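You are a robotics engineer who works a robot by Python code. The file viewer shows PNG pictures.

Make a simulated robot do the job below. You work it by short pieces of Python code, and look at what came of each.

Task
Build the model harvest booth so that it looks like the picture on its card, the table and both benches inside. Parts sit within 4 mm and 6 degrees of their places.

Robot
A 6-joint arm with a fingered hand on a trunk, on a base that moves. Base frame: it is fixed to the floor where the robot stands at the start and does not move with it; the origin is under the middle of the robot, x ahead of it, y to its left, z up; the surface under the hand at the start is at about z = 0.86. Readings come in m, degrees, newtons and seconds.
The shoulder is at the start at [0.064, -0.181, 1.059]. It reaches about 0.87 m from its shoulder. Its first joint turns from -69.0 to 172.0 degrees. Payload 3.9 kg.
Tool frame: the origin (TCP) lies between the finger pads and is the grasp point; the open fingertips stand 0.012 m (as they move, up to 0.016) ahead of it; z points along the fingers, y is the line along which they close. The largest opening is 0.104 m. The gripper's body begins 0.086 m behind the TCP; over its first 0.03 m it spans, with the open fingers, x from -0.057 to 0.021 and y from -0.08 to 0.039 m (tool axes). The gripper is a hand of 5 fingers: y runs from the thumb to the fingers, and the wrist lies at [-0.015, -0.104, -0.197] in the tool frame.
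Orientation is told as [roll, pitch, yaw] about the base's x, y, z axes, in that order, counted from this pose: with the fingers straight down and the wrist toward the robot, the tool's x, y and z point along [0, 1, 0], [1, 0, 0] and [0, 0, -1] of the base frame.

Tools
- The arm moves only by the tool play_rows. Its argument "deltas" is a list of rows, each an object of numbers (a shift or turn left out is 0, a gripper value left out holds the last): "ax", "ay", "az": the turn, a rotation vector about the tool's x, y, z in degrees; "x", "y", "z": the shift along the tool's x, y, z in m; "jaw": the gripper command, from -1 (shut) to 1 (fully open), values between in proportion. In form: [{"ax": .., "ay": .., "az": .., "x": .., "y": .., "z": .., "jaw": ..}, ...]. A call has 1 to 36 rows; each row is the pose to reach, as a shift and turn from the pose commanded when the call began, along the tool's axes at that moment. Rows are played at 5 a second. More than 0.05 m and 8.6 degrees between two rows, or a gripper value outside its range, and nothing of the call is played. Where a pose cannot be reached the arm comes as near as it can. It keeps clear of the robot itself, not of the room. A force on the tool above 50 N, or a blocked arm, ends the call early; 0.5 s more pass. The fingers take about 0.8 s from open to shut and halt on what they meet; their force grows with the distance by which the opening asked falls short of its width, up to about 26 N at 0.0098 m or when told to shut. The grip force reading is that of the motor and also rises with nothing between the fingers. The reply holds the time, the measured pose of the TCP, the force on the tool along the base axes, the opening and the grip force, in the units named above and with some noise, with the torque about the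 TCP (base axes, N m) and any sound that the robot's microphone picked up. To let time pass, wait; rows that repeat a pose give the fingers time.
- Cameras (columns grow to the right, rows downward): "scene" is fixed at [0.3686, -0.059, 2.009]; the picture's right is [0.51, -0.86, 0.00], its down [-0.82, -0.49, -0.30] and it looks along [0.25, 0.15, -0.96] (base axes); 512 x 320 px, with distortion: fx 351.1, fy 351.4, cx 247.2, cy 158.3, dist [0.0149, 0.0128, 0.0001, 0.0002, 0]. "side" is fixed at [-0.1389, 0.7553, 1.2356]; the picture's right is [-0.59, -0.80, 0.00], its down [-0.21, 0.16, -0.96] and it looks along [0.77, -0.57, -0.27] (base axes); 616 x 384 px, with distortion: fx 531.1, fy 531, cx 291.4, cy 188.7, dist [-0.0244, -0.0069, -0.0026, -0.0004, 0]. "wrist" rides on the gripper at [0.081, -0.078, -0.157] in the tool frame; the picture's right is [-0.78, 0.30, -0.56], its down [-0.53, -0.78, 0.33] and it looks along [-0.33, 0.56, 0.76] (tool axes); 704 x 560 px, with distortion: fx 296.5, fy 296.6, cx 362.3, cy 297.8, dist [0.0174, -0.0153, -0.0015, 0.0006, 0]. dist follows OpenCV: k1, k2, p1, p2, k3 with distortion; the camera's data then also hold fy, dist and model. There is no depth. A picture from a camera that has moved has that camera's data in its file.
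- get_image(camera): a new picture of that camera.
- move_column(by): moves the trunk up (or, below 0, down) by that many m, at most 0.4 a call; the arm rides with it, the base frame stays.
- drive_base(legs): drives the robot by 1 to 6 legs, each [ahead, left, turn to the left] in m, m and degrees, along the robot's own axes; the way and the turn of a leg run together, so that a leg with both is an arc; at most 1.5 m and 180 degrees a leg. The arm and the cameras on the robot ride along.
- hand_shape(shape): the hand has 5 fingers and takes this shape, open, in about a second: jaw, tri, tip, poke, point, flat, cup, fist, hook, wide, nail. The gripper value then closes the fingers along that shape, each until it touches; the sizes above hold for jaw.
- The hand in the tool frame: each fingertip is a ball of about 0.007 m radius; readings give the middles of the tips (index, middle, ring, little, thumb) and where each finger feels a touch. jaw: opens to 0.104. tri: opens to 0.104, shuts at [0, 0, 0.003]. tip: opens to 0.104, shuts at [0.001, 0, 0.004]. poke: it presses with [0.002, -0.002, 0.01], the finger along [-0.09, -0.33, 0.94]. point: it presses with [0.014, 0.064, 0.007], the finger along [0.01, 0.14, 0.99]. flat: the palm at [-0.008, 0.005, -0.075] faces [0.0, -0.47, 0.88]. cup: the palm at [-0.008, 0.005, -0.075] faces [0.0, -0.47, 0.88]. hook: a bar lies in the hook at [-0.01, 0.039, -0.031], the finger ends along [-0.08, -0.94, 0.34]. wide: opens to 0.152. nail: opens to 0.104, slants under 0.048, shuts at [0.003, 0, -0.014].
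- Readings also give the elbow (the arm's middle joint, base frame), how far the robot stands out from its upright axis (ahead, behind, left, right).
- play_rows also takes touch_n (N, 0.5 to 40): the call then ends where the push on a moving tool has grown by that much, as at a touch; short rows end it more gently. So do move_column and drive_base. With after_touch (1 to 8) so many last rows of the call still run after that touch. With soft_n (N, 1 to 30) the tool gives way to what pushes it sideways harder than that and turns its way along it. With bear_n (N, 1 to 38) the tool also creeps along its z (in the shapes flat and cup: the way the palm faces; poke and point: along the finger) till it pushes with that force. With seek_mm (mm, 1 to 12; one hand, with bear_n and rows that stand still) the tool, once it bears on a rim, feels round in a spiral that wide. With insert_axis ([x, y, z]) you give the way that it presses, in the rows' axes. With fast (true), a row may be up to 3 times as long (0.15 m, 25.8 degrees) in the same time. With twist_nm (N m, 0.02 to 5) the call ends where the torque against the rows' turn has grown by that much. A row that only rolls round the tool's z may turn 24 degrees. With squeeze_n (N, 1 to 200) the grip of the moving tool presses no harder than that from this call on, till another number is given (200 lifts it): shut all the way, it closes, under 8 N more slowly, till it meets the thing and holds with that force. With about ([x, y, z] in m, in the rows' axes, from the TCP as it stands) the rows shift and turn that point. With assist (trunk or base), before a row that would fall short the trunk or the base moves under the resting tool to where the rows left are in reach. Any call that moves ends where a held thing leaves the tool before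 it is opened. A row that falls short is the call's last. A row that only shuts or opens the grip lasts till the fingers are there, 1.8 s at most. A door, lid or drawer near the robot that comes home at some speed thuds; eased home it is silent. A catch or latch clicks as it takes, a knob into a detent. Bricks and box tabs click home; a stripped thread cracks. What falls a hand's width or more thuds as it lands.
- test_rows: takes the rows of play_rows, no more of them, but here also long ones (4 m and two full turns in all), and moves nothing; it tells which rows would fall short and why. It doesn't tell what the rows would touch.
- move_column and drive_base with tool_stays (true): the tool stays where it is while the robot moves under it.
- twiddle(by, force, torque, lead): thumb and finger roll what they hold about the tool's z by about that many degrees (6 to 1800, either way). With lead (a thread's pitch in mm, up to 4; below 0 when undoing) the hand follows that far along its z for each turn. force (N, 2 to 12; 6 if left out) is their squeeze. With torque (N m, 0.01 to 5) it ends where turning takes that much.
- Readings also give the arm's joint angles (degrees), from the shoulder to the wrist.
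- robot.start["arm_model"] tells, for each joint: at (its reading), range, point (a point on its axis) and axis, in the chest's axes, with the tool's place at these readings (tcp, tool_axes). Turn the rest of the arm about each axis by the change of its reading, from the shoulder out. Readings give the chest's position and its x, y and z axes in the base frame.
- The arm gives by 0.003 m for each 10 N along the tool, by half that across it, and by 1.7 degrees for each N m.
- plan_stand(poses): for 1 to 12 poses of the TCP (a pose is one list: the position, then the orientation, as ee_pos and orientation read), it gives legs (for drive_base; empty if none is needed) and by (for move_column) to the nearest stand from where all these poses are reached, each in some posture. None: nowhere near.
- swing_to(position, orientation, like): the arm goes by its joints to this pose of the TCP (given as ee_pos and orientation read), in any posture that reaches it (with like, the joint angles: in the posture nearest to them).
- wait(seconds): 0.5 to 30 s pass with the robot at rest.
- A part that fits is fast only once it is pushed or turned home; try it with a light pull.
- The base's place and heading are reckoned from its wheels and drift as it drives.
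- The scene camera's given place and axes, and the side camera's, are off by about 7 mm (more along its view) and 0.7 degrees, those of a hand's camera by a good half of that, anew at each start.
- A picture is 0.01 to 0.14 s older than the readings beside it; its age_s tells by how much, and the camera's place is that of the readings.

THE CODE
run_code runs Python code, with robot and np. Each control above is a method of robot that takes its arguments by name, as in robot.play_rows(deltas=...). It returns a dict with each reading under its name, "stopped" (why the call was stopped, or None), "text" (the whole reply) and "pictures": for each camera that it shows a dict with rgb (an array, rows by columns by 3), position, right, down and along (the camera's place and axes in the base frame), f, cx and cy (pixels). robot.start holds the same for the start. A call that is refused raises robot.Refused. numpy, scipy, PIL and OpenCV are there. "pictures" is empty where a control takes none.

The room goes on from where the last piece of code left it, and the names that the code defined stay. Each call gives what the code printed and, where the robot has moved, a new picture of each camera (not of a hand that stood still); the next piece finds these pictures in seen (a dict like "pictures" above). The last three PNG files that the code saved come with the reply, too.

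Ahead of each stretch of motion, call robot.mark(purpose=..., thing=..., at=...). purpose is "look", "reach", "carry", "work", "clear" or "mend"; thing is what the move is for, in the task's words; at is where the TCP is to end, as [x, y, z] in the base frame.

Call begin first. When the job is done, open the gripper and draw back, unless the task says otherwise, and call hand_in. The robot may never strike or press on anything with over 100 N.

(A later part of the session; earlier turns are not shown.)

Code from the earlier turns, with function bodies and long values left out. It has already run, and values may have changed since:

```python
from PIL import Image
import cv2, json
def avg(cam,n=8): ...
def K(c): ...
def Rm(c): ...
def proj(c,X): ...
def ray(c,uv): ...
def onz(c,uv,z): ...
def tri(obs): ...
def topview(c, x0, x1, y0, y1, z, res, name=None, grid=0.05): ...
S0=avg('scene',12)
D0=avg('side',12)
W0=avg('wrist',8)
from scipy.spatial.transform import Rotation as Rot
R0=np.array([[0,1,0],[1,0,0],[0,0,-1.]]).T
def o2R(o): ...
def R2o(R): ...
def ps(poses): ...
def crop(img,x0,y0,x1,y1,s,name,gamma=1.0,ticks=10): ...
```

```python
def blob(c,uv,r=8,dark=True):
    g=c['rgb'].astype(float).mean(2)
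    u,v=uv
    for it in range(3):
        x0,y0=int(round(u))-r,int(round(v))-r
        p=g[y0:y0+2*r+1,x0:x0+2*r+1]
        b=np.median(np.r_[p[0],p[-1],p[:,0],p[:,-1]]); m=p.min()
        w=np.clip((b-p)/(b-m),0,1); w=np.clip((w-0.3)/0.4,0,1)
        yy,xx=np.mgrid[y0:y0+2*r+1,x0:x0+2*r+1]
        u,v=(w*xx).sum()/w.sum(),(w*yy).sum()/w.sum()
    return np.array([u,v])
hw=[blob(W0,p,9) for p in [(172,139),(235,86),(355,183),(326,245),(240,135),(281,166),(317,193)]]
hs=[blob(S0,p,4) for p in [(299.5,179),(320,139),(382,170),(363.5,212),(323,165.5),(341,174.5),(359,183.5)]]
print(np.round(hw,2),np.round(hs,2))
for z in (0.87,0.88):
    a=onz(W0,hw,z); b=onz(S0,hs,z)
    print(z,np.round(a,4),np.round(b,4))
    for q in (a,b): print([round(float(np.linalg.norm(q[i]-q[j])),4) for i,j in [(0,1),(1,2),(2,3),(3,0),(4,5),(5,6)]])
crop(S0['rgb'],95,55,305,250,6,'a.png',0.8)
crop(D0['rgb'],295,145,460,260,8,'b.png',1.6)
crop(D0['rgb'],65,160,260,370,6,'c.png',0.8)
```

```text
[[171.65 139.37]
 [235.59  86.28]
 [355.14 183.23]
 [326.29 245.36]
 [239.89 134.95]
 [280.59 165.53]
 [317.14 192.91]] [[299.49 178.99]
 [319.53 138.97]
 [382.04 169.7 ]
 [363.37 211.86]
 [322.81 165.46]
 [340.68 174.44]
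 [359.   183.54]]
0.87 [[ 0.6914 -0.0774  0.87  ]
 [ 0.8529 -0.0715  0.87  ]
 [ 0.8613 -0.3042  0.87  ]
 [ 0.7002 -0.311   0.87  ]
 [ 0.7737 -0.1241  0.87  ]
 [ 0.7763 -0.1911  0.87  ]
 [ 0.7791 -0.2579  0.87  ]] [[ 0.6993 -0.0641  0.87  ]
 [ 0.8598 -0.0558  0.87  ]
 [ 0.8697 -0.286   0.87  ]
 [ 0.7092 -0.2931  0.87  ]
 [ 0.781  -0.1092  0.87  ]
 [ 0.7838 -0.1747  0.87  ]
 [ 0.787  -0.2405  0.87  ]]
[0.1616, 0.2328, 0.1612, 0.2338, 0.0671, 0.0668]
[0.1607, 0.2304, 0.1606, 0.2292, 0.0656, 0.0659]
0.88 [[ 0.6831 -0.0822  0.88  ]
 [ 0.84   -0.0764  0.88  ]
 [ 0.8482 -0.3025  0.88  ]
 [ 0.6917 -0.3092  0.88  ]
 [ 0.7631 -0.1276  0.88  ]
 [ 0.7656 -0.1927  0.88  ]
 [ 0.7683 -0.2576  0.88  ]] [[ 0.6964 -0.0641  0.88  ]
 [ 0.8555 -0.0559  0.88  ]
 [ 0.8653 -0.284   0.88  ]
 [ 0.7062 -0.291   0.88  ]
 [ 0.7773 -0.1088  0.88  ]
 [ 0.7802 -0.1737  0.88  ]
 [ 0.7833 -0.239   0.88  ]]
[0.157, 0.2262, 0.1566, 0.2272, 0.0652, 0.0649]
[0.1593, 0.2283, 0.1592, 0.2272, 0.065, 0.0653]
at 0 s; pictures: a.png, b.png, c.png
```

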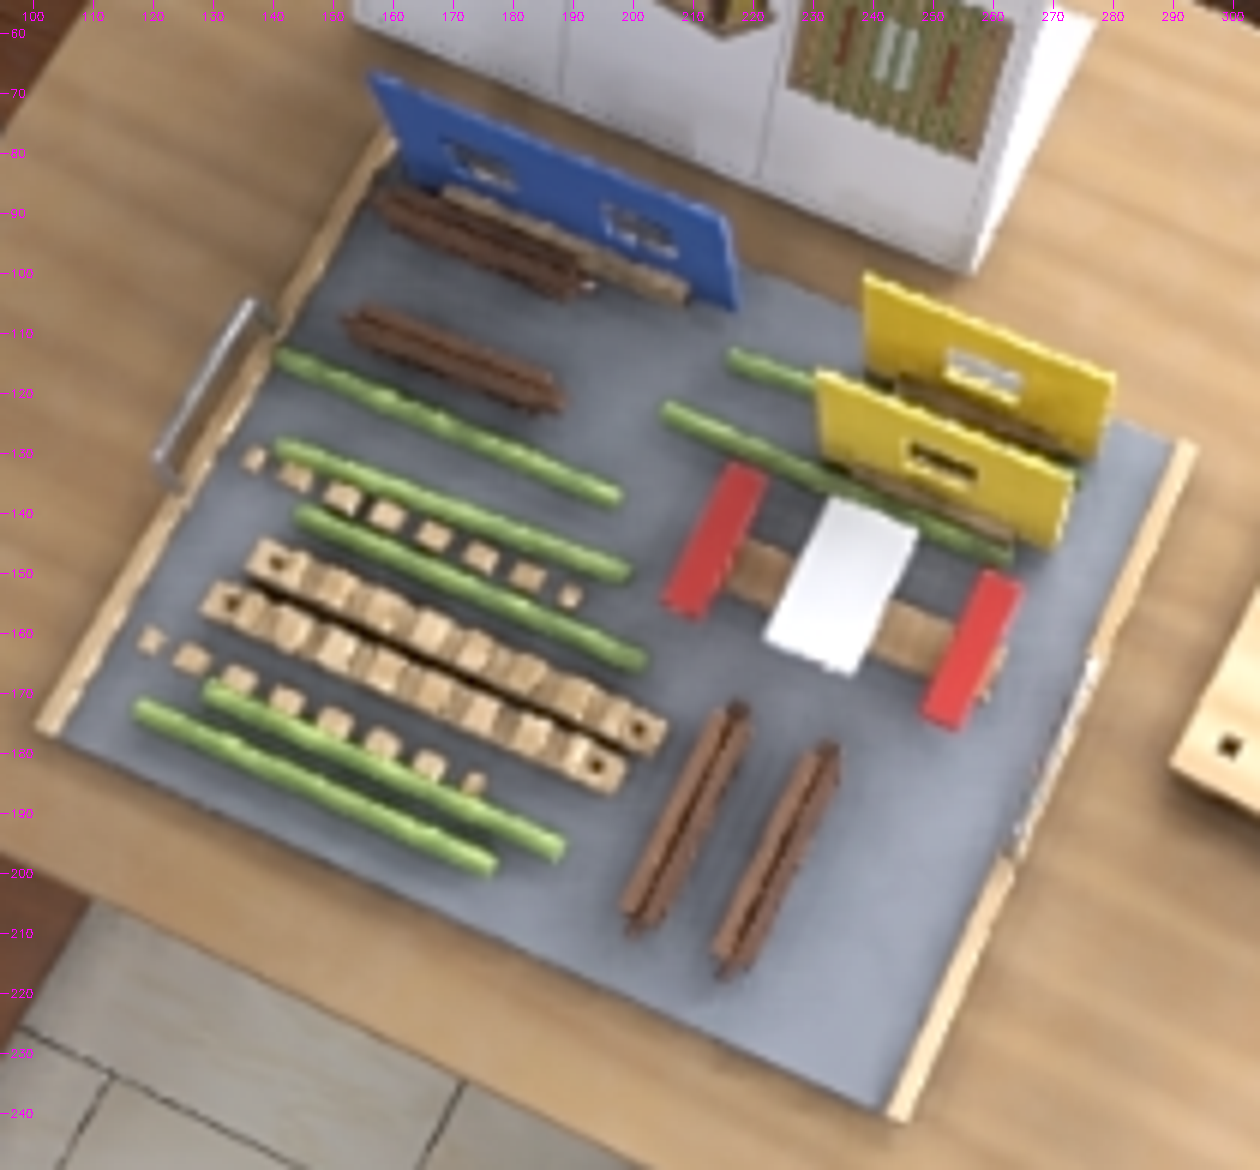

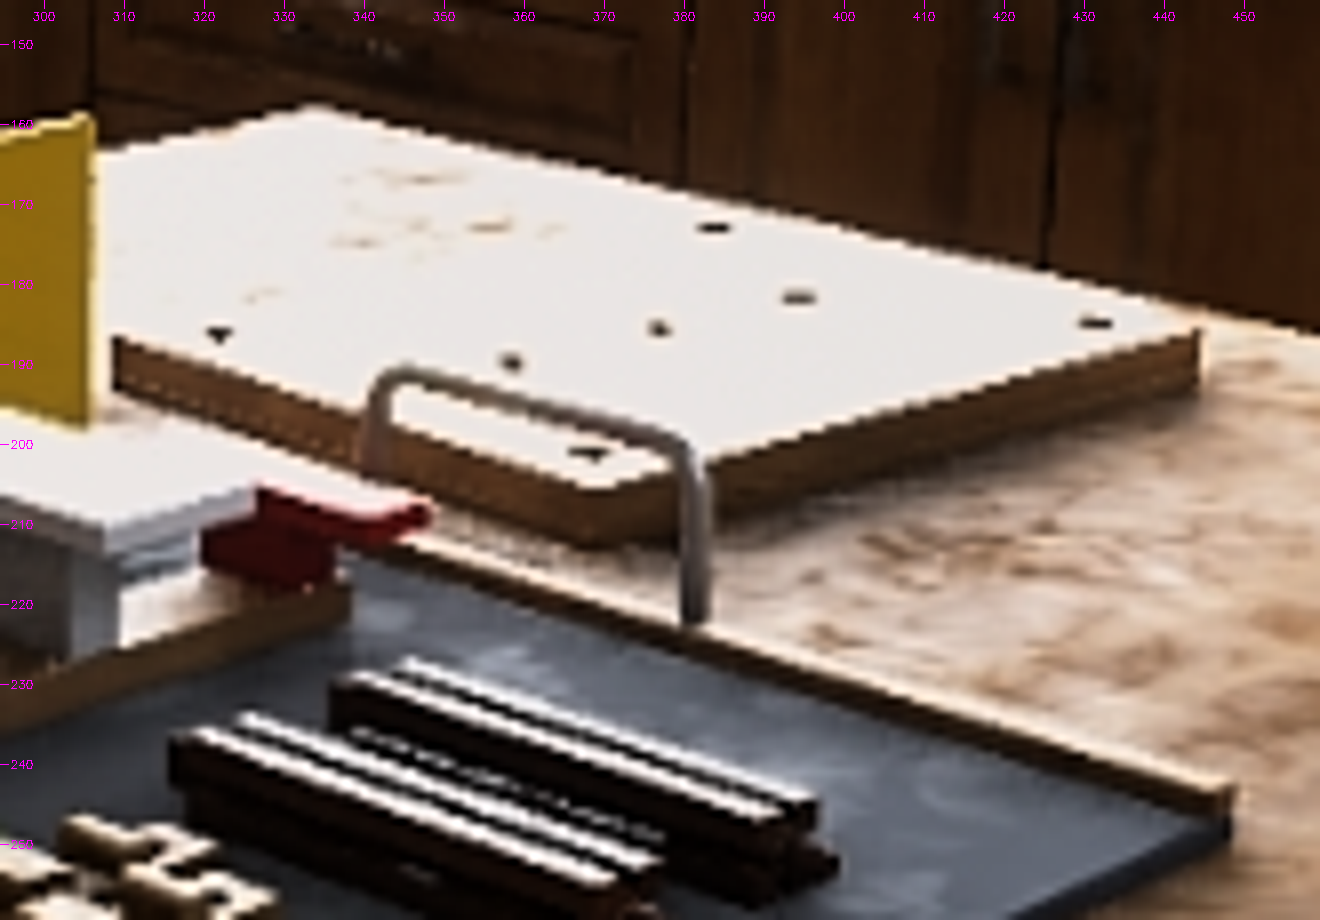

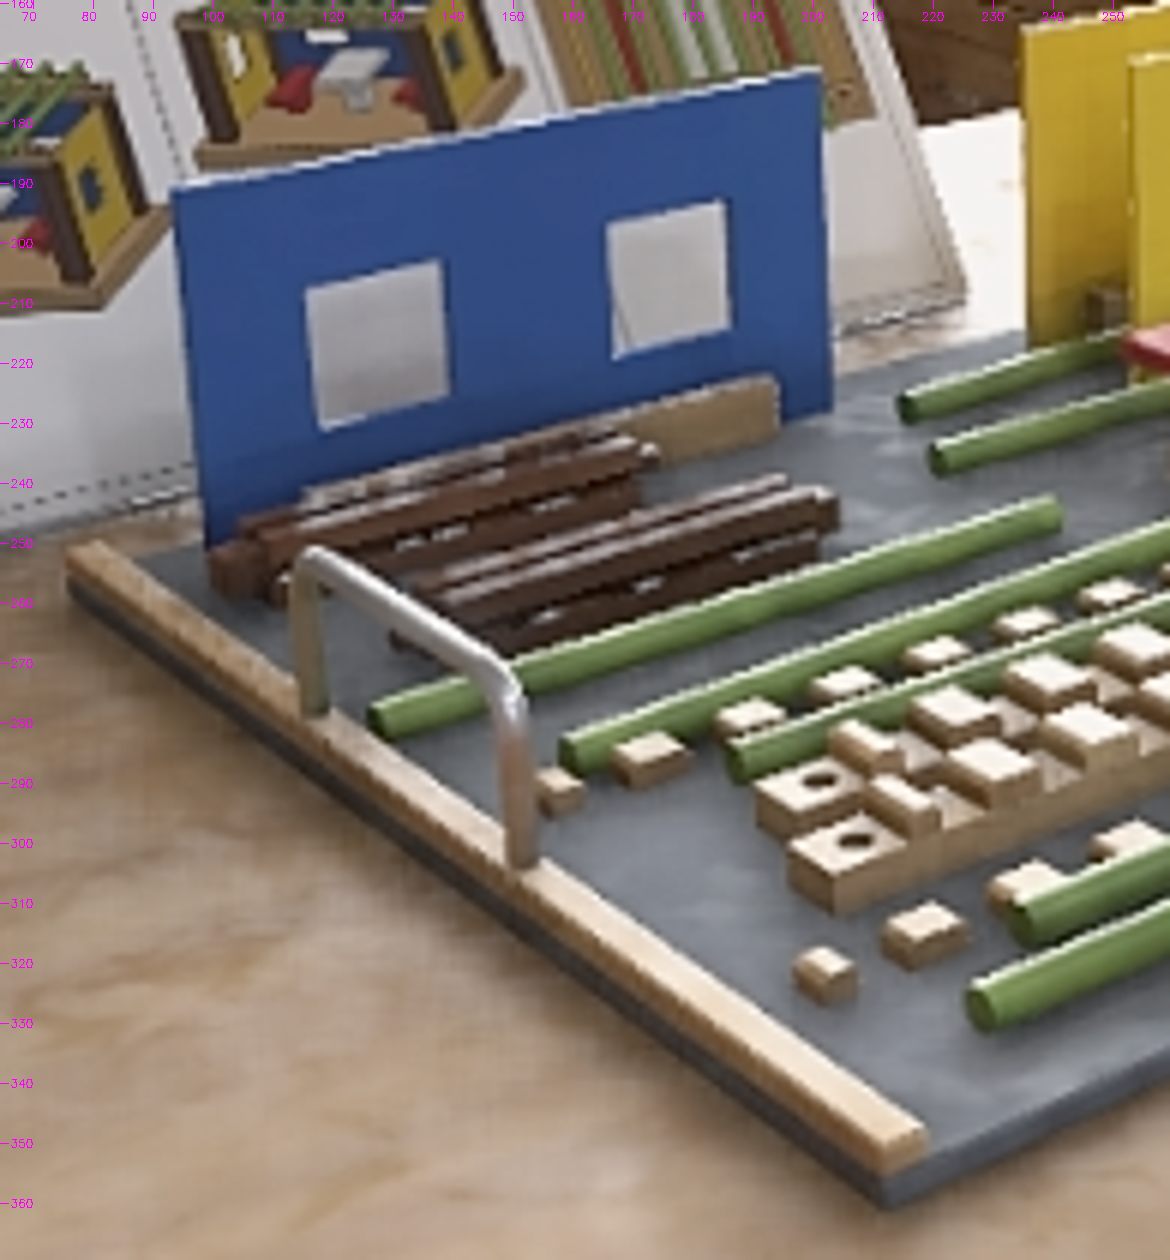

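```python
from scipy.optimize import least_squares
def adj(c,p):
    # p: dx,dy,dz (world), rotvec (world)
    Q=Rot.from_rotvec(p[3:6]).as_matrix(); R=Rm(c)@Q.T
    d=dict(c); d['position']=c['position']+p[:3]; d['right'],d['down'],d['along']=R; return d
hd=[(368.3,201.1),(321.8,186.0),(383.6,172.9),(431.3,184.7),(358.4,189.7),(376.8,185.4),(394.3,181.6)]
pts={ 'bwL':dict(S=(156.3,67.0),D=(93.3,190.6)),'bwR':dict(S=(215.5,90.5),D=(201,171.0)),'bwRb':dict(S=(217.5,106),D=(203.3,228.2)),
 'yfL':dict(S=(238.7,100),D=(235,164.3)),'yfR':dict(S=(280.3,117),D=(287.3,154.7)),
 'ynL':dict(S=(230.8,116.3),D=(253,169.5)),'ynR':dict(S=(272.7,133.5),D=(306,158.7)),
 'b1L':dict(S=(140.8,148.3),D=(201,289.6)),'b2L':dict(S=(133,155),D=(207,299.5)),
 'b1R':dict(S=(200.8,176),D=(314,250.3)),'b2R':dict(S=(193.8,182),D=(321.8,256.8)),
 'k1':dict(S=(119.8,161),D=(201.7,319.8)),'k2':dict(S=(137,130.7),D=(157.5,289)),
 'tFR':dict(W=(410.5,142),S=(433,112.3),D=(334,157.5)),'tNR':dict(W=(317,515),D=(580,213.5)),
 'tabNL':dict(S=(221.8,160.5),D=(307.5,210.3)),'tabFL':dict(S=(233,137),D=(273.5,201)),
 'bLNL':dict(S=(205,155.3),D=(282,227)),'bLFL':dict(S=(216.3,131.3),D=(251.5,215.5)),
 'bRNR':dict(S=(254.5,176),D=(348,207.5)),
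}
cams={'S':S0,'D':D0,'W':W0}
names=list(pts)
X0=[tri([(cams[k],v) for k,v in pts[n].items()])[0] for n in names]
def holes(p):
    cx,cy,cz,th,a,b,m=p; c,s=np.cos(th),np.sin(th)
    L=np.array([[-a,b],[a,b],[a,-b],[-a,-b],[0,m],[0,0],[0,-m]])
    return np.c_[cx+L[:,0]*c-L[:,1]*s, cy+L[:,0]*s+L[:,1]*c, np.full(7,cz)]
def res(x):
    C={k:adj(cams[k],x[6*i:6*i+6]) for i,k in enumerate('SDW')}
    r=[x[0:3]/0.006,x[3:6]/0.008,x[6:9]/0.006,x[9:12]/0.008,x[12:15]/0.003,x[15:18]/0.005]
    H=holes(x[18:25])
    r+=[(proj(C['W'],H)-hw).ravel()/0.25,(proj(C['S'],H)-hs).ravel()/0.2,(proj(C['D'],H)-hd).ravel()/0.4]
    for i,n in enumerate(names):
        for k,v in pts[n].items(): r.append((proj(C[k],x[25+3*i:28+3*i])-v)/0.5)
    return np.concatenate(r)
x0=np.r_[np.zeros(18),[0.77,-0.19,0.876,0.04,0.08,0.115,0.065],np.ravel(X0)]
s=least_squares(res,x0,loss='soft_l1'); x=s.x
np.set_printoptions(precision=4,suppress=True,linewidth=160)
print(s.cost,len(s.fun),x[:18].reshape(3,6),x[18:25])
PT={n:x[25+3*i:28+3*i] for i,n in enumerate(names)}
for n in names: print(n,PT[n])
Sc,Dc,Wc=[adj(cams[k],x[6*i:6*i+6]) for i,k in enumerate('SDW')]
ba0=x.copy()
topview(Sc,0.3,1.1,-0.45,0.75,0.87,0.0009,'a.png')
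```

```text
15.051842408606507 142 [[-0.0032 -0.0019  0.0037 -0.0096  0.0047 -0.0091]
 [-0.0001 -0.0025 -0.0021 -0.0015  0.009   0.0019]
 [ 0.0008  0.0011 -0.0003 -0.0009 -0.0047  0.0003]] [ 0.7734 -0.191   0.8765  0.0387  0.08    0.1149  0.0659]
bwL [0.755  0.5099 0.9827]
bwR [0.7805 0.2944 0.9817]
bwRb [0.7784 0.2958 0.8633]
yfL [0.7894 0.2121 0.9825]
yfR [0.8051 0.0677 0.9823]
ynL [0.7291 0.2059 0.9825]
ynR [0.7444 0.0616 0.9835]
b1L [0.511  0.4364 0.8762]
b2L [0.4776 0.4442 0.8767]
b1R [0.5313 0.2073 0.8771]
b2R [0.5009 0.215  0.8774]
k1 [0.4388 0.4727 0.8718]
k2 [0.5566 0.4855 0.8729]
tFR [ 1.1536 -0.3772  0.8552]
tNR [ 0.3831 -0.4463  0.8577]
tabNL [0.6029 0.1662 0.9237]
tabFL [0.6945 0.1798 0.9211]
bLNL [0.5963 0.229  0.9055]
bLFL [0.6843 0.2391 0.9053]
bRNR [0.6163 0.0513 0.9043]
at 0 s; pictures: a.png
```

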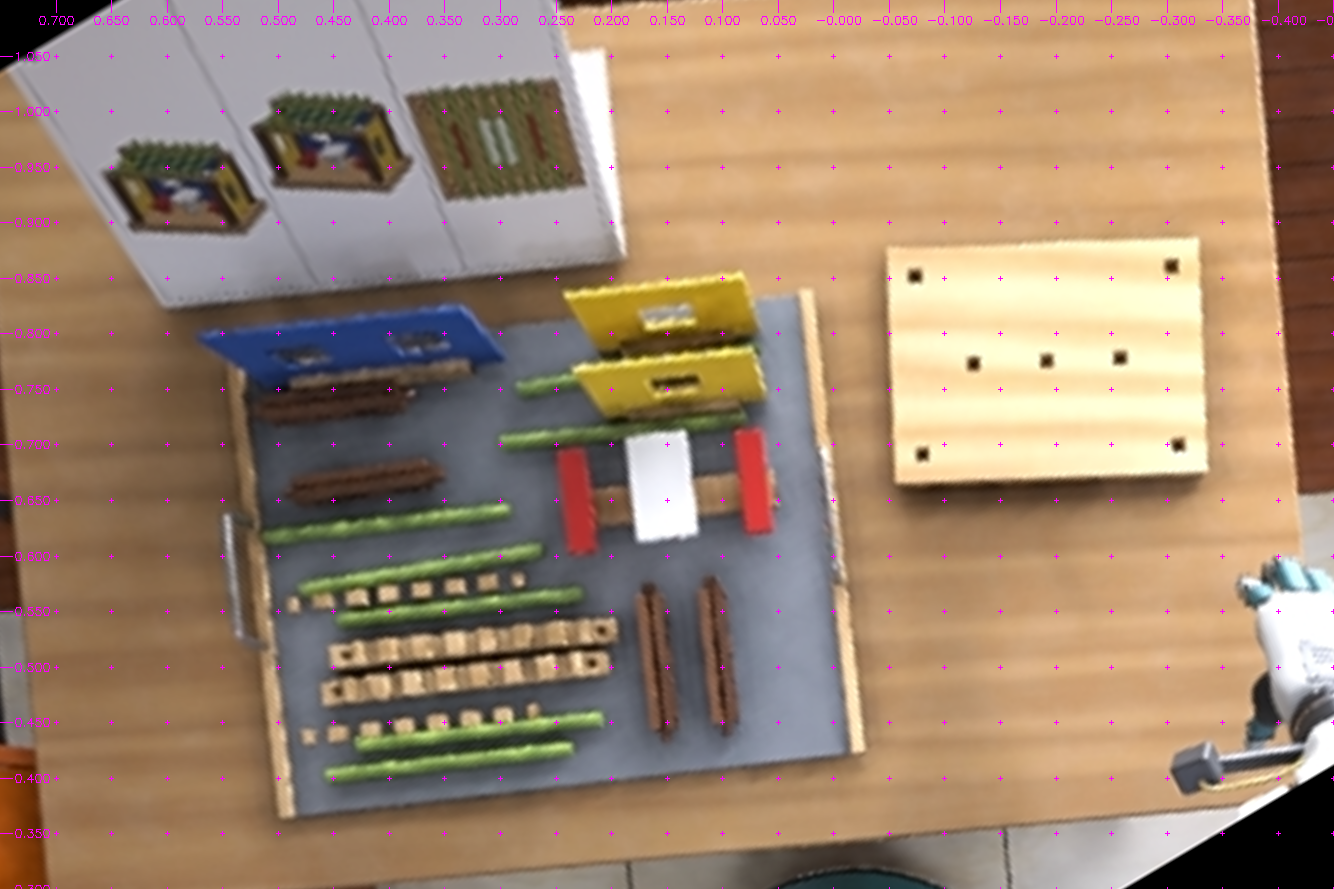

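```python
AM=robot.start['arm_model']
qa=np.array(AM['at']); rng=np.array(AM['range']); JP=np.array(AM['point']); JA=np.array(AM['axis'])
JI=[0,1,3,4,5,6]
for i in JI: JA[i]/=np.linalg.norm(JA[i])
u_,s_,vt_=np.linalg.svd(np.array(AM['tool_axes']).T); TR0=u_@vt_; TP0=np.array(AM['tcp'])
def rod(a,t):
    Kx=np.array([[0,-a[2],a[1]],[a[2],0,-a[0]],[-a[1],a[0],0]]); return np.eye(3)+np.sin(t)*Kx+(1-np.cos(t))*Kx@Kx
def fk(q,full=False):
    R=np.eye(3);t=np.zeros(3);ps_=[];as_=[]
    for i in JI:
        p=R@JP[i]+t; a=R@JA[i]; ps_.append(p); as_.append(a)
        Q=rod(a,np.radians(q[i]-qa[i])); R=Q@R; t=Q@(t-p)+p
    P=R@TP0+t; RR=R@TR0
    return (P,RR,np.array(ps_),np.array(as_)) if full else (P,RR)
def ik(P,R,q0,it=60,lim=True):
    q=np.array(q0,float)
    for k in range(it):
        p,r,pp,aa=fk(q,True)
        e=np.r_[P-p,0.2*Rot.from_matrix(R@r.T).as_rotvec()]
        n=np.linalg.norm(e)
        if n<2e-5: break
        J=np.r_[np.cross(aa,p-pp).T,0.2*aa.T]
        dq=J.T@np.linalg.solve(J@J.T+(1e-5+0.01*n*n)*np.eye(6),e)
        m=np.abs(dq).max()
        if m>0.35: dq*=0.35/m
        q[JI]+=np.degrees(dq)
        if lim: q=np.clip(q,rng[:,0],rng[:,1])
    return q,n
def chest(r):
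    A=np.array(r['chest axes']).T; u,s,vt=np.linalg.svd(A); return np.array(r['chest position']),u@vt
cp,cR=chest(robot.start)
p,r=fk(qa); print(cp+cR@p,R2o(cR@r))
def rows_abs(poses,P0,Rr):
    rows=[]
    for (P,R,*j) in poses:
        d=Rr.T@(np.asarray(P)-P0); a=np.degrees(Rot.from_matrix(Rr.T@R).as_rotvec())
        row=dict(x=float(d[0]),y=float(d[1]),z=float(d[2]),ax=float(a[0]),ay=float(a[1]),az=float(a[2]))
        if j and j[0] is not None: row['jaw']=float(j[0])
        rows.append(row)
    return rows
Pc=np.array(robot.start['ee_pos']); Rc=o2R(robot.start['orientation'])
for tgt in ([0.78,-0.18,0.95],[0.82,-0.18,0.95],[0.86,-0.18,0.95],[0.9,-0.18,0.9],[0.95,-0.18,0.9],[1.0,-0.18,0.85],[0.8,-0.18,1.15],[0.75,-0.18,1.25]):
    r=robot.test_rows(deltas=rows_abs([(tgt,R0)],Pc,Rc)); 
    q,n=ik(cR.T@(np.array(tgt)-cp),cR.T@R0,qa)
    print(tgt,r['text'],'|| mine',q.round(0),round(n,4))
print(r.keys())
print(onz(Sc,[(110,206),(58,292),(0,302)],0.0))
```

```text
[ 0.4746 -0.323   1.0674] [-0.1107 -0.0652 -0.0027]
[0.78, -0.18, 0.95] would fall short: row 1 (row 1: joint 2 at its end (1 is at the shoulder); short by 0.345 m and 0.0 degrees; another posture of the arm reaches the last pose; with assist the robot looks for a place from which the rows are in reach)
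fingertips at the last pose, as now bent (base frame): [[0.836, -0.174, 0.949], [0.837, -0.191, 0.948], [0.837, -0.208, 0.952], [0.835, -0.223, 0.971], [0.719, -0.18, 0.95]] || mine [-37. 147.   0.  89.  84.  -1.  97.] 0.2649
[0.82, -0.18, 0.95] would fall short: row 1 (row 1: joint 2 at its end (1 is at the shoulder); short by 0.379 m and 0.0 degrees; no clear posture reaches the last pose from here; it does with the base 0.1 m ahead and 0.0 to the left; it does with the tool turned by [21.0, -21.0, 0.0] degrees about the base axes; with assist the robot looks for a place from which the rows are in reach)
fingertips at the last pose, as now bent (base frame): [[0.876, -0.174, 0.949], [0.877, -0.191, 0.948], [0.877, -0.208, 0.952], [0.875, -0.223, 0.971], [0.759, -0.18, 0.95]] || mine [-41. 147.   0.  84.  88.  -2.  95.] 0.3059
[0.86, -0.18, 0.95] would fall short: row 1 (row 1: joint 2 at its end (1 is at the shoulder); short by 0.415 m and 0.0 degrees; no clear posture reaches the last pose from here; it does with the base 0.1 m ahead and 0.0 to the left; with assist the robot looks for a place from which the rows are in reach)
fingertips at the last pose, as now bent (base frame): [[0.916, -0.174, 0.949], [0.917, -0.191, 0.948], [0.917, -0.208, 0.952], [0.915, -0.223, 0.971], [0.799, -0.18, 0.95]] || mine [-44. 147.   0.  79.  93.  -3.  91.] 0.3506
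[0.9, -0.18, 0.9] would fall short: row 1 (row 1: joint 2 at its end (1 is at the shoulder); short by 0.464 m and 0.0 degrees; no clear posture reaches the last pose from here; it does with the base 0.2 m ahead and 0.0 to the left; with assist the robot looks for a place from which the rows are in reach)
fingertips at the last pose, as now bent (base frame): [[0.957, -0.174, 0.899], [0.958, -0.191, 0.898], [0.958, -0.208, 0.902], [0.956, -0.223, 0.921], [0.84, -0.18, 0.9]] || mine [-52. 147.   0.  71.  93.  -3.  91.] 0.3947
[0.95, -0.18, 0.9] would fall short: row 1 (row 1: joint 2 at its end (1 is at the shoulder); short by 0.511 m and 0.0 degrees; no clear posture reaches the last pose from here; it does with the base 0.2 m ahead and 0.0 to the left; with assist the robot looks for a place from which the rows are in reach)
fingertips at the last pose, as now bent (base frame): [[1.007, -0.174, 0.899], [1.008, -0.191, 0.898], [1.008, -0.208, 0.902], [1.006, -0.223, 0.921], [0.89, -0.18, 0.9]] || mine [-55. 147.   0.  65. 107.  -7.  79.] 0.4617
[1.0, -0.18, 0.85] would fall short: row 1 (row 1: joint 2 at its end (1 is at the shoulder); short by 0.571 m and 0.0 degrees; no clear posture reaches the last pose from here; it does with the base 0.2 m ahead and 0.0 to the left and the trunk moved by -0.15; with assist the robot looks for a place from which the rows are in reach)
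fingertips at the last pose, as now bent (base frame): [[1.057, -0.174, 0.849], [1.058, -0.191, 0.848], [1.058, -0.208, 0.852], [1.056, -0.223, 0.871], [0.94, -0.18, 0.85]] || mine [-63. 147.   0.  55. 115.  -9.  72.] 0.5289
[0.8, -0.18, 1.15] would fall short: row 1 (row 1: joint 2 at its end (1 is at the shoulder); short by 0.359 m and 0.0 degrees; no clear posture reaches the last pose from here; it does with the base 0.1 m ahead and 0.0 to the left and the trunk moved by 0.15; it does with the tool turned by [0.0, -30.0, 0.0] degrees about the base axes; with assist the robot looks for a place from which the rows are in reach)
fingertips at the last pose, as now bent (base frame): [[0.856, -0.174, 1.149], [0.857, -0.191, 1.148], [0.857, -0.208, 1.152], [0.855, -0.223, 1.171], [0.739, -0.18, 1.15]] || mine [-21. 147.   0.  92. 113.  -6.  79.] 0.3331
[0.75, -0.18, 1.25] would fall short: row 1 (row 1: joint 2 at its end (1 is at the shoulder); short by 0.355 m and 0.0 degrees; no clear posture reaches the last pose from here; it does with the base 0.1 m ahead and 0.0 to the left and the trunk moved by 0.15; it does with the tool turned by [0.0, -30.0, 0.0] degrees about the base axes; with assist the robot looks for a place from which the rows are in reach)
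fingertips at the last pose, as now bent (base frame): [[0.806, -0.174, 1.249], [0.807, -0.191, 1.248], [0.807, -0.208, 1.252], [0.805, -0.223, 1.271], [0.689, -0.18, 1.25]] || mine [-19. 147.   0.  64. 164. -50.   7.] 0.3903
dict_keys(['stopped', 'text', 'would fall short', 'fingertips at the last pose, as now bent (base frame)', 'pictures'])
[[ 0.2487  0.7673  0.    ]
 [-0.257   0.7263  0.    ]
 [-0.4427  0.954   0.    ]]
at 0 s; pictures: scene, wrist, side
```

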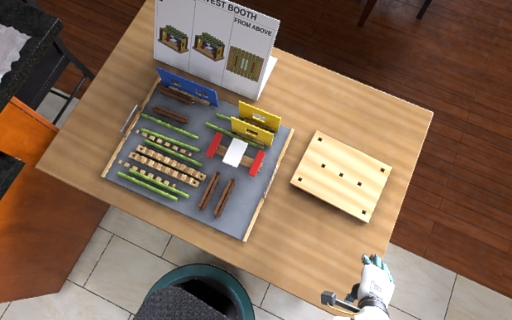

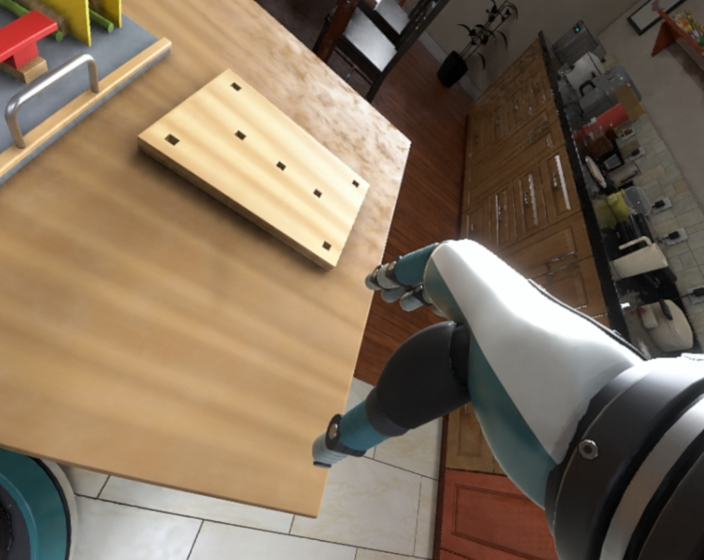

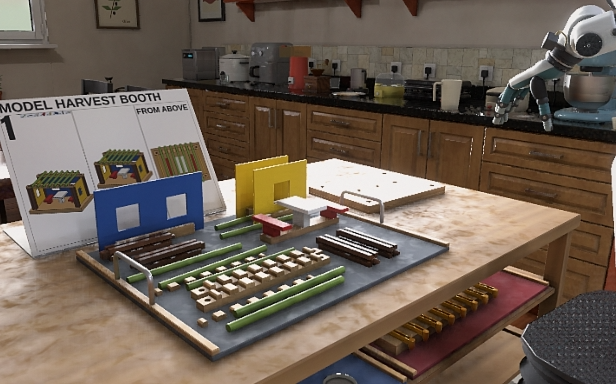

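```python
def sp1(a,u,v):
    up=u-a*(a@u); vp=v-a*(a@v); return np.arctan2(a@np.cross(up,vp),up@vp)
def sp2(a1,a2,u,v):
    c=a1@a2; al=(c*(a2@u)-a1@v)/(c*c-1); be=(c*(a1@v)-a2@u)/(c*c-1); cr=np.cross(a1,a2)
    g2=(u@u-al*al-be*be-2*al*be*c)/(cr@cr)
    if g2<0: return []
    out=[]
    for g in (np.sqrt(g2),-np.sqrt(g2)):
        z=al*a1+be*a2+g*cr; out.append((sp1(a1,z,v),sp1(a2,u,z)))
    return out
SH=JP[1].copy(); WR=JP[5].copy(); WT=TR0.T@(WR-TP0)
def wrap(a): return (a+180)%360-180
def ika(P,R):
    w=P+R@WT-SH; d=np.linalg.norm(w); a=JA[3]
    u=WR-JP[3]; v=SH-JP[3]; up=u-a*(a@u); vp=v-a*(a@v); d2=d*d-(a@(u-v))**2
    t0=np.arctan2(a@np.cross(up,vp),up@vp); cc=(up@up+vp@vp-d2)/(2*np.linalg.norm(up)*np.linalg.norm(vp))
    if abs(cc)>1: return []
    sols=[]
    for t4 in (t0+np.arccos(cc),t0-np.arccos(cc)):
        q4=wrap(qa[3]+np.degrees(t4))
        if q4<-5: continue
        Q4=rod(a,t4); w1=Q4@u+JP[3]-SH
        for t1,t2 in sp2(JA[0],JA[1],w1,w):
            G=(rod(JA[0],t1)@rod(JA[1],t2)@Q4).T@R@TR0.T
            for t5,t6 in sp2(JA[4],JA[5],JA[6],G@JA[6]):
                H=(rod(JA[4],t5)@rod(JA[5],t6)).T@G; e=JA[5]
                t7=sp1(JA[6],e,H@e)
                q=wrap(qa+np.degrees([t1,t2,0,t4,t5,t6,t7])); 
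                if q[0]<-100: q[0]+=360
                sols.append(q)
    return sols
def margin(q): return min(np.min((q-rng[:,0])[JI]),np.min((rng[:,1]-q)[JI]))
print(WT,[ (s.round(1),round(margin(s),1)) for s in ika(TP0,TR0)])
def Rz(d): return Rot.from_euler('z',d,degrees=True).as_matrix()
def Ry(d): return Rot.from_euler('y',d,degrees=True).as_matrix()
def Rx(d): return Rot.from_euler('x',d,degrees=True).as_matrix()
def G(yaw,ty=0,tx=0): return Rz(yaw)@R0@Ry(ty)@Rx(tx)   # ty>0: fingers lean toward tool +x
def stand(x,y,h,by): return np.array([x,y,by])+Rz(h)@(cp-np.array([0.0016,0.0034,0])), Rz(h)@cR
def sols(st,P,R,br='down'):
    c,A=st; out=[]
    for q in ika(A.T@(np.asarray(P)-c),A.T@R):
        if br=='down' and q[1]>90: continue
        el=c+A@fk(q,True)[2][2]
        out.append((q,margin(q),el))
    return out
st=stand(0.04,0.0,40,0.1)
for nm,P,R in [('bench+90',(0.66,0.07,0.902),G(95)),('bench-90',(0.66,0.07,0.902),G(-85)),('pl+90',(0.773,-0.19,0.9),G(92)),('pl-90',(0.773,-0.19,0.9),G(-88)),('pl0',(0.773,-0.19,0.9),G(2)),
   ('pole1',(0.41,0.345,0.87),G(5)),('blue',(0.767,0.40,0.97),G(6)),('bluepl',(0.853,-0.188,1.1),G(2)),('beam',(0.49,0.33,0.87),G(5))]:
    print(nm); 
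    for q,m,el in sols(st,P,R,'all'): print('   ',q.round(0),round(m),el.round(2))
```

```text
[-0.0151 -0.1045 -0.1973] [(array([  73.2,   50.8,    0. ,  124.3,   70.8, -131.7,   35.6]), np.float64(-16.7)), (array([  73.2,   50.8,    0. ,  124.3, -109.2,  131.7, -144.4]), np.float64(-16.7)), (array([ 18.5, 145.1,   0. , 124.3, 121.1, -35.2,  34. ]), np.float64(1.9)), (array([  18.5,  145.1,    0. ,  124.3,  -58.9,   35.2, -146. ]), np.float64(1.9))]
bench+90
    [ 37.  53.   0. 103.  83. -93. -35.] 22 [ 0.46 -0.23  0.99]
    [ 37.  53.   0. 103. -97.  93. 145.] 22 [ 0.46 -0.23  0.99]
    [ -30.  137.    0.  103. -164.  -25. -102.] 0 [ 0.49 -0.15  1.32]
    [-30. 137.   0. 103.  17.  25.  78.] 10 [ 0.49 -0.15  1.32]
bench-90
    [  53.   15.    0.   96.  -43. -146.   79.] -31 [ 0.44 -0.02  0.94]
    [  53.   15.    0.   96.  137.  146. -101.] -31 [ 0.44 -0.02  0.94]
    [-43. 175.   0.  96. 139. -59. 152.] -28 [0.45 0.06 1.32]
    [-43. 175.   0.  96. -41.  59. -28.] -28 [0.45 0.06 1.32]
pl+90
    [  48.   69.    0.   54.   90. -102.  -77.] 13 [ 0.48 -0.28  1.08]
    [ 48.  69.   0.  54. -90. 102. 103.] 13 [ 0.48 -0.28  1.08]
    [ -45.  118.    0.   54. -173.  -65. -111.] -9 [ 0.51 -0.23  1.22]
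    [-45. 118.   0.  54.   7.  65.  69.] 21 [ 0.51 -0.23  1.22]
pl-90
    [  46.   54.    0.   84.    7. -133.   95.] -18 [ 0.48 -0.22  1.01]
    [  46.   54.    0.   84. -173.  133.  -85.] -18 [ 0.48 -0.22  1.01]
    [-38. 134.   0.  84. 106. -70. 140.] 13 [ 0.51 -0.15  1.28]
    [-38. 134.   0.  84. -74.  69. -40.] 13 [ 0.51 -0.15  1.28]
pl0
pole1
    [ 16. -59.   0. 114. -71. -70.  14.] -36 [0.06 0.14 0.99]
    [  16.  -59.    0.  114.  109.   70. -166.] -36 [0.06 0.14 0.99]
    [ -22. -108.    0.  114. -103.  -16.   16.] -85 [0.07 0.19 1.23]
    [ -22. -108.    0.  114.   77.   16. -164.] -85 [0.07 0.19 1.23]
blue
bluepl
    [  68.   67.    0.   77.   41. -104.   13.] 11 [ 0.5  -0.26  1.11]
    [  68.   67.    0.   77. -139.  104. -167.] 5 [ 0.5  -0.26  1.11]
    [ -1. 120.   0.  77. 102. -51.  35.] 27 [ 0.44 -0.28  1.31]
    [  -1.  120.    0.   77.  -78.   51. -145.] 27 [ 0.44 -0.28  1.31]
beam
    [ 32. -35.   0. 111. -54. -92.  16.] -12 [0.18 0.12 0.91]
    [  32.  -35.    0.  111.  126.   92. -164.] -12 [0.18 0.12 0.91]
    [ -34. -133.    0.  111.  103.   -6.  152.] -110 [0.19 0.2  1.29]
    [ -34. -133.    0.  111.  -77.    6.  -28.] -110 [0.19 0.2  1.29]
at 0 s; pictures: none, as the robot has not moved
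```

```python
import itertools,time
def edge(y): return 0.339-0.093*y
def ikv(P,R):
    # vectorised, elbow-down branch, both wrist flips; P (n,3), R (n,3,3) in chest frame
    def rodv(a,t):
        Kx=np.array([[0,-a[2],a[1]],[a[2],0,-a[0]],[-a[1],a[0],0]]); return np.eye(3)+np.sin(t)[:,None,None]*Kx+(1-np.cos(t))[:,None,None]*(Kx@Kx)
    def s1(a,u,v):
        up=u-np.outer(u@a,a); vp=v-np.outer(v@a,a); return np.arctan2(np.cross(up,vp)@a,(up*vp).sum(1))
    def s2(a1,a2,u,v,sg):
        c=a1@a2; al=(c*(u@a2)-v@a1)/(c*c-1); be=(c*(v@a1)-u@a2)/(c*c-1); cr=np.cross(a1,a2)
        g2=((u*u).sum(1)-al*al-be*be-2*al*be*c)/(cr@cr); ok=g2>=0; g=sg*np.sqrt(np.abs(g2))
        z=np.outer(al,a1)+np.outer(be,a2)+np.outer(g,cr); return s1(a1,z,v),s1(a2,u,z),ok
    n=len(P); w=P+R@WT-SH; d=np.linalg.norm(w,axis=1); a=JA[3]
    u=WR-JP[3]; v=SH-JP[3]; up=u-a*(a@u); vp=v-a*(a@v); d2=d*d-(a@(u-v))**2
    t0=np.arctan2(a@np.cross(up,vp),up@vp); cc=(up@up+vp@vp-d2)/(2*np.linalg.norm(up)*np.linalg.norm(vp))
    ok=np.abs(cc)<=1; t4=t0-np.arccos(np.clip(cc,-1,1))
    Q4=rodv(a,t4); w1=Q4@u+JP[3]-SH
    out=[]
    for sg in (1,-1):
        t1,t2,ok2=s2(JA[0],JA[1],w1,w,sg); Q12=rodv(JA[0],t1)@rodv(JA[1],t2)
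        Gm=np.transpose(Q12@Q4,(0,2,1))@R@TR0.T; el=SH+Q12@(JP[3]-SH)
        for sg2 in (1,-1):
            t5,t6,ok3=s2(JA[4],JA[5],np.tile(JA[6],(n,1)),Gm@JA[6],sg2)
            H=np.transpose(rodv(JA[4],t5)@rodv(JA[5],t6),(0,2,1))@Gm
            t7=s1(JA[6],np.tile(JA[5],(n,1)),H@JA[5])
            q=wrap(qa+np.degrees(np.stack([t1,t2,0*t1,t4,t5,t6,t7],1))); q[:,0]+=360*(q[:,0]<-100)
            out.append((q,ok&ok2&ok3,el))
    return out
o=ikv(TP0[None],TR0[None]); print([(a[0].round(0),b) for a,b,c in o])
def scorev(C,A,P,R,br=0):
    # C (n,3), A (n,3,3): chest poses; returns margin in degrees
    Pl=np.einsum('nji,nj->ni',A,np.asarray(P)-C); Rl=np.transpose(A,(0,2,1))@R
    q,ok,el=ikv(Pl,Rl)[br]
    m=np.minimum((q-rng[:,0])[:,JI].min(1),(rng[:,1]-q)[:,JI].min(1))
    m=np.minimum(m,(q[:,3]-15)*0.6); m=np.minimum(m,np.abs(q[:,1]-90)-3); m=np.minimum(m,np.abs(q[:,5])-5)
    e=C+np.einsum('nij,nj->ni',A,el)
    clr=np.hypot(np.maximum(e[:,2]-0.88,0),np.maximum(edge(e[:,1])-e[:,0],0))-0.065
    m=np.minimum(m,clr*500)
    return np.where(ok,m,-99)
grid=np.array([(edge(y)-0.30,y,h,by) for y in np.arange(-0.4,0.41,0.04) for h in np.arange(0,101,5) for by in (0.05,0.1,0.15,0.2,0.25)])
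CA=[stand(*g) for g in grid]; GC=np.array([c for c,a in CA]); GA=np.array([a for c,a in CA])
up=lambda p,d:(p[0],p[1],p[2]+d)
H0=holes(ba0[18:25])
T={}
def furn(pk,pl):
    return [((yw,yl,ty),[(pk,G(yw,ty)),(up(pk,.06),G(yw,ty)),(pl,G(yl,ty)),(up(pl,.06),G(yl,ty))]) for yw,yl in((95.5,92.2),) for ty in (0,-20)]
T['benchR']=furn((0.66,0.069,0.902),(*H0[6,:2],0.9)); T['benchL']=furn((0.642,0.221,0.902),(*H0[4,:2],0.9)); T['table']=furn((0.652,0.147,0.92),(*H0[5,:2],0.917))
def post(pk,uyaw,hole):
    L=[]; u=Rz(uyaw)@np.array([1,0,0.])
    for s in (1,-1):
        for a in (20,35,50):
            Rp=G(uyaw+90*s,-a*s)
            for k in range(4):
                Rl=Rz(2.2+90*k)@Ry(90)@Rz(-uyaw)@Rp
                pl=(*hole[:2],0.96)
                L.append(((s,a,k),[(pk,Rp),(up(pk,.08),Rp),(pl,Rl),(up(pl,.06),Rl)]))
    return L
T['post1']=post((0.48,0.104,0.875),5.5,H0[2]); T['post2']=post((0.475,0.158,0.875),5.5,H0[1])
T['postB']=post((0.663,0.44,0.875),-84,H0[3]); T['postA']=post((0.738,0.43,0.875),96,H0[0])
def lin(pk,pl,yaws,lift,tys=(-30,-15,0,15,30),yw=6,txs=(0,)):
    return [((yl,ty,tx),[(pk,G(yw,ty)),(up(pk,.05),G(yw,ty)),(pl,G(yl,ty,tx)),(up(pl,lift),G(yl,ty,tx))]) for yl in yaws for ty in tys for tx in txs]
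T['blue']=lin((0.768,0.402,0.97),(0.853,-0.188,0.984),(2.2,),0.135)
T['yelN']=lin((0.737,0.134,0.97),(0.778,-0.306,0.984),(92.2,-87.8),0.135)
T['yelF']=lin((0.797,0.14,0.97),(0.769,-0.076,0.984),(92.2,-87.8),0.135)
T['beam1']=lin((0.521,0.322,0.872),(0.853,-0.188,1.005),(2.2,),0.04,(0,))
T['beam2']=lin((0.489,0.33,0.872),(0.693,-0.194,1.005),(2.2,),0.04,(0,))
for i,(pk,yy) in enumerate([((0.413,0.345),-0.1),((0.442,0.30),-0.13),((0.555,0.335),-0.16),((0.587,0.37),-0.19),((0.628,0.40),-0.22),((0.713,0.19),-0.25),((0.77,0.175),-0.28)]):
    T['pole%d'%(i+1)]=lin((*pk,0.87),(0.773,yy,1.015),(92.2,-87.8),0.04,(-15,0,15),txs=(-30,0,30))
t=time.time(); SC={}; cache={}
def sc(P,R):
    k=(tuple(np.round(P,4)),tuple(np.round(R,4).ravel()))
    if k not in cache: cache[k]=scorev(GC,GA,P,R)
    return cache[k]
for n,L in T.items():
    SC[n]=np.array([np.min([sc(P,R) for P,R in poses],0) for _,poses in L])
    b=SC[n].max(0); i=b.argmax()
    print(n,round(b[i],1),grid[i].round(2),L[SC[n][:,i].argmax()][0],(b>5).sum())
print(time.time()-t)
```

```text
[(array([  73.,   51.,    0.,  124.,   71., -132.,   36.]), array([ True])), (array([  73.,   51.,    0.,  124., -109.,  132., -144.]), array([ True])), (array([ 18., 145.,   0., 124., 121., -35.,  34.]), array([ True])), (array([  18.,  145.,    0.,  124.,  -59.,   35., -146.]), array([ True]))]
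benchR 27.1 [ 0.07 -0.32 45.    0.25] (95.5, 92.2, -20) 241
benchL 26.0 [ 0.06 -0.24 50.    0.25] (95.5, 92.2, -20) 265
table 26.5 [ 0.07 -0.32 50.    0.25] (95.5, 92.2, -20) 262
post1 13.6 [ 0.05 -0.16 40.    0.25] (1, 20, 2) 70
post2 16.4 [ 0.06 -0.2  50.    0.25] (1, 20, 2) 163
postB 8.4 [ 0.   0.4 20.   0.2] (1, 35, 2) 5
postA 33.8 [ 0.    0.4  20.    0.25] (-1, 20, 1) 173
blue 19.9 [ 0.02  0.2  30.    0.2 ] (2.2, -15, 0) 123
yelN 25.9 [ 0.02  0.24 20.    0.2 ] (-87.8, 30, 0) 239
yelF 26.6 [ 0.03  0.12 25.    0.25] (92.2, -30, 0) 418
beam1 13.2 [ 0.02  0.16 35.    0.25] (2.2, 0, 0) 11
beam2 11.2 [ 0.01  0.36 10.    0.25] (2.2, 0, 0) 7
pole1 9.1 [ 0.07 -0.32 70.    0.2 ] (92.2, 15, 0) 11
pole2 10.7 [ 0.07 -0.36 70.    0.2 ] (92.2, 15, 0) 25
pole3 20.3 [ 0.01  0.28 20.    0.25] (-87.8, 15, -30) 150
pole4 22.6 [ 0.01  0.28 25.    0.25] (-87.8, 15, -30) 130
pole5 22.7 [ 0.01  0.28 30.    0.25] (-87.8, 15, -30) 106
pole6 23.9 [ 0.02  0.24 20.    0.2 ] (-87.8, 15, -30) 328
pole7 23.8 [ 0.02  0.24 25.    0.2 ] (-87.8, 15, -30) 334
19.607608318328857
at 0 s; pictures: none, as the robot has not moved
```

```python
def furn(pk,pl):
    L=[]
    for yw,yl in((95.5,92.2),(-84.5,-87.8),(95.5,-87.8),(-84.5,92.2)):
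        for ty in (0,-15,-30,15,30):
            L.append(((yw,yl,ty),[(pk,G(yw,ty)),(up(pk,.06),G(yw,ty)),(pl,G(yl,ty)),(up(pl,.06),G(yl,ty))]))
    return L
T['benchR']=furn((0.66,0.069,0.902),(*H0[6,:2],0.9)); T['benchL']=furn((0.642,0.221,0.902),(*H0[4,:2],0.9)); T['table']=furn((0.652,0.147,0.92),(*H0[5,:2],0.917))
T['beam1']=lin((0.521,0.322,0.872),(0.853,-0.188,1.005),(2.2,),0.04,(-15,0,15))
T['beam2']=lin((0.489,0.33,0.872),(0.693,-0.194,1.005),(2.2,),0.04,(-15,0,15))
for n in ('benchR','benchL','table','beam1','beam2'):
    SC[n]=np.array([np.min([sc(P,R) for P,R in poses],0) for _,poses in T[n]])
B={n:SC[n].max(0) for n in T}; N=list(T)
M=np.array([B[n] for n in N]); cnt=(M>3).sum(0)
print(N)
for i in np.argsort(-cnt)[:25]: print(grid[i].round(2),cnt[i],M[:,i].round(0).astype(int))
a=JA[3]; u=WR-JP[3]; v=SH-JP[3]; print(np.linalg.norm(u),np.linalg.norm(v),a@u,a@v)
for q4 in (2,15,30,45,60,90,120,144):
    q=qa.copy(); q[3]=q4; print(q4,np.linalg.norm(fk(q,True)[2][4]-SH).round(3))
```

```text
['benchR', 'benchL', 'table', 'post1', 'post2', 'postB', 'postA', 'blue', 'yelN', 'yelF', 'beam1', 'beam2', 'pole1', 'pole2', 'pole3', 'pole4', 'pole5', 'pole6', 'pole7']
[ 0.02  0.16 30.    0.25] 15 [  4  21   8   1   5 -99  17  14  13  12   5 -99 -17   4  16  14  13  16  16]
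[ 0.02  0.16 35.    0.25] 14 [ 11  11   9   0   4 -99  10  18  10  14  13 -99  -7   0   9   9  11  12  14]
[ 0.02  0.16 40.    0.25] 14 [  8  13   9  -2   3 -99   7   7  10  -9   9 -99   2   3   9   9  10   9  12]
[ 0.03  0.12 35.    0.25] 14 [ 12  14   8   3   3 -99  11  17   2  14  16 -99 -17   2   4   6   8   9  10]
[ 0.02  0.24 15.    0.25] 13 [ 12   8  13 -99   9  -4  19 -99  20  15 -99   3 -21   3  11   8   8  19  12]
[ 0.02  0.24 20.    0.25] 13 [  6  14   8 -99   6  -7  21 -99  23  18 -99   5 -11   2  19  15  14  23  17]
[ 0.02  0.16 25.    0.25] 13 [  4  19  10   3   2 -99  18   9  15  24  -3 -99 -27  -5  10   9  10  17  19]
[ 0.02  0.16 35.    0.2 ] 13 [ 12  11   6  -7  -2 -99   4  19   8  12  12 -99 -16  -5   7   8  10  11  13]
[ 0.03  0.12 40.    0.25] 13 [ 14  13  10   2   4 -99   4   5   4   2   9 -99  -8   0   8   8   8  10   8]
[ 0.03  0.08 40.    0.25] 13 [  8  12  11   5  -1 -99   6   5  -1   5   6 -99 -15  -7   5   8   7   8   7]
[ 0.02  0.2  35.    0.2 ] 13 [  8   6   7 -16  -6 -99   4  20   3   6   9 -99  -6  -4  12  12  13  14  13]
[ 0.03  0.12 30.    0.25] 13 [ 13  21  19   3   1 -99  17  14   7  14   7 -99 -26  -7  11  11  12  16  16]
[ 0.02  0.16 25.    0.2 ] 12 [ 10  18  12   0  -2 -99  17  15  15  20  -6 -99 -99 -12   6   7   9  13  14]
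[ 0.02  0.24 15.    0.2 ] 12 [  5   6   8 -99   4  -5  18 -99  24  11 -99  -1 -38  -1   9   6   7  21  17]
[ 0.02  0.2  20.    0.25] 12 [  8   9  10  -2   5  -8  20 -99  25  21 -99  -2 -25  -2  10   8   9  23  22]
[ 0.01  0.28 15.    0.2 ] 12 [  4  13   5 -99   6  -5  21 -99  13   7 -99   6 -12  -3  17  14  13  14 -99]
[ 0.02  0.16 20.    0.25] 12 [ 10  15  13   5   5 -99  12 -99  19  22 -16 -18 -38 -14   3   3   4  19  21]
[ 0.02  0.16 30.    0.2 ] 12 [ 13  15  15  -5   2 -99  11  19  10  10   3 -99 -29  -1  11  13  13  13  15]
[ 0.02  0.2  30.    0.15] 12 [ 13  12   3 -13  -8 -99   5  18  11  10   5 -99 -23 -10   4   5   5  10  14]
[ 0.02  0.2  25.    0.25] 12 [  2  12   6 -99   6 -99  21  11  18  22  -4 -99 -15   3  14  16  15  18  22]
[ 0.03  0.12 30.    0.2 ] 12 [  7  16  13   0  -4 -99  13  18   2  13   5 -99 -44 -14   8   9  11  11  11]
[ 0.03  0.12 25.    0.25] 12 [  9  26  17   2   3 -99  12 -99  17  27   0 -99 -36 -16   4   4   6  14  16]
[ 0.03  0.08 30.    0.2 ] 12 [ 15  14  18  -4  -3 -99  11  18  11  17  -2 -99 -47 -24   3   4   7  12  10]
[ 0.02  0.2  30.    0.25] 12 [  4   9  14 -99   3 -99  17  16  16   8   3 -99  -5   0  15  15  15  17  19]
[ 0.02  0.2  35.    0.25] 12 [ 10   9  13 -99   2 -99  11  18   1  14  11 -99   0   1  13  13  14  12  17]
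0.3157458946684818 0.33230470956638575 -0.03186817813265443 0.00010410192121873793
2 0.639
15 0.647
30 0.645
45 0.632
60 0.609
90 0.532
120 0.419
144 0.308
at 0 s; pictures: none, as the robot has not moved
```

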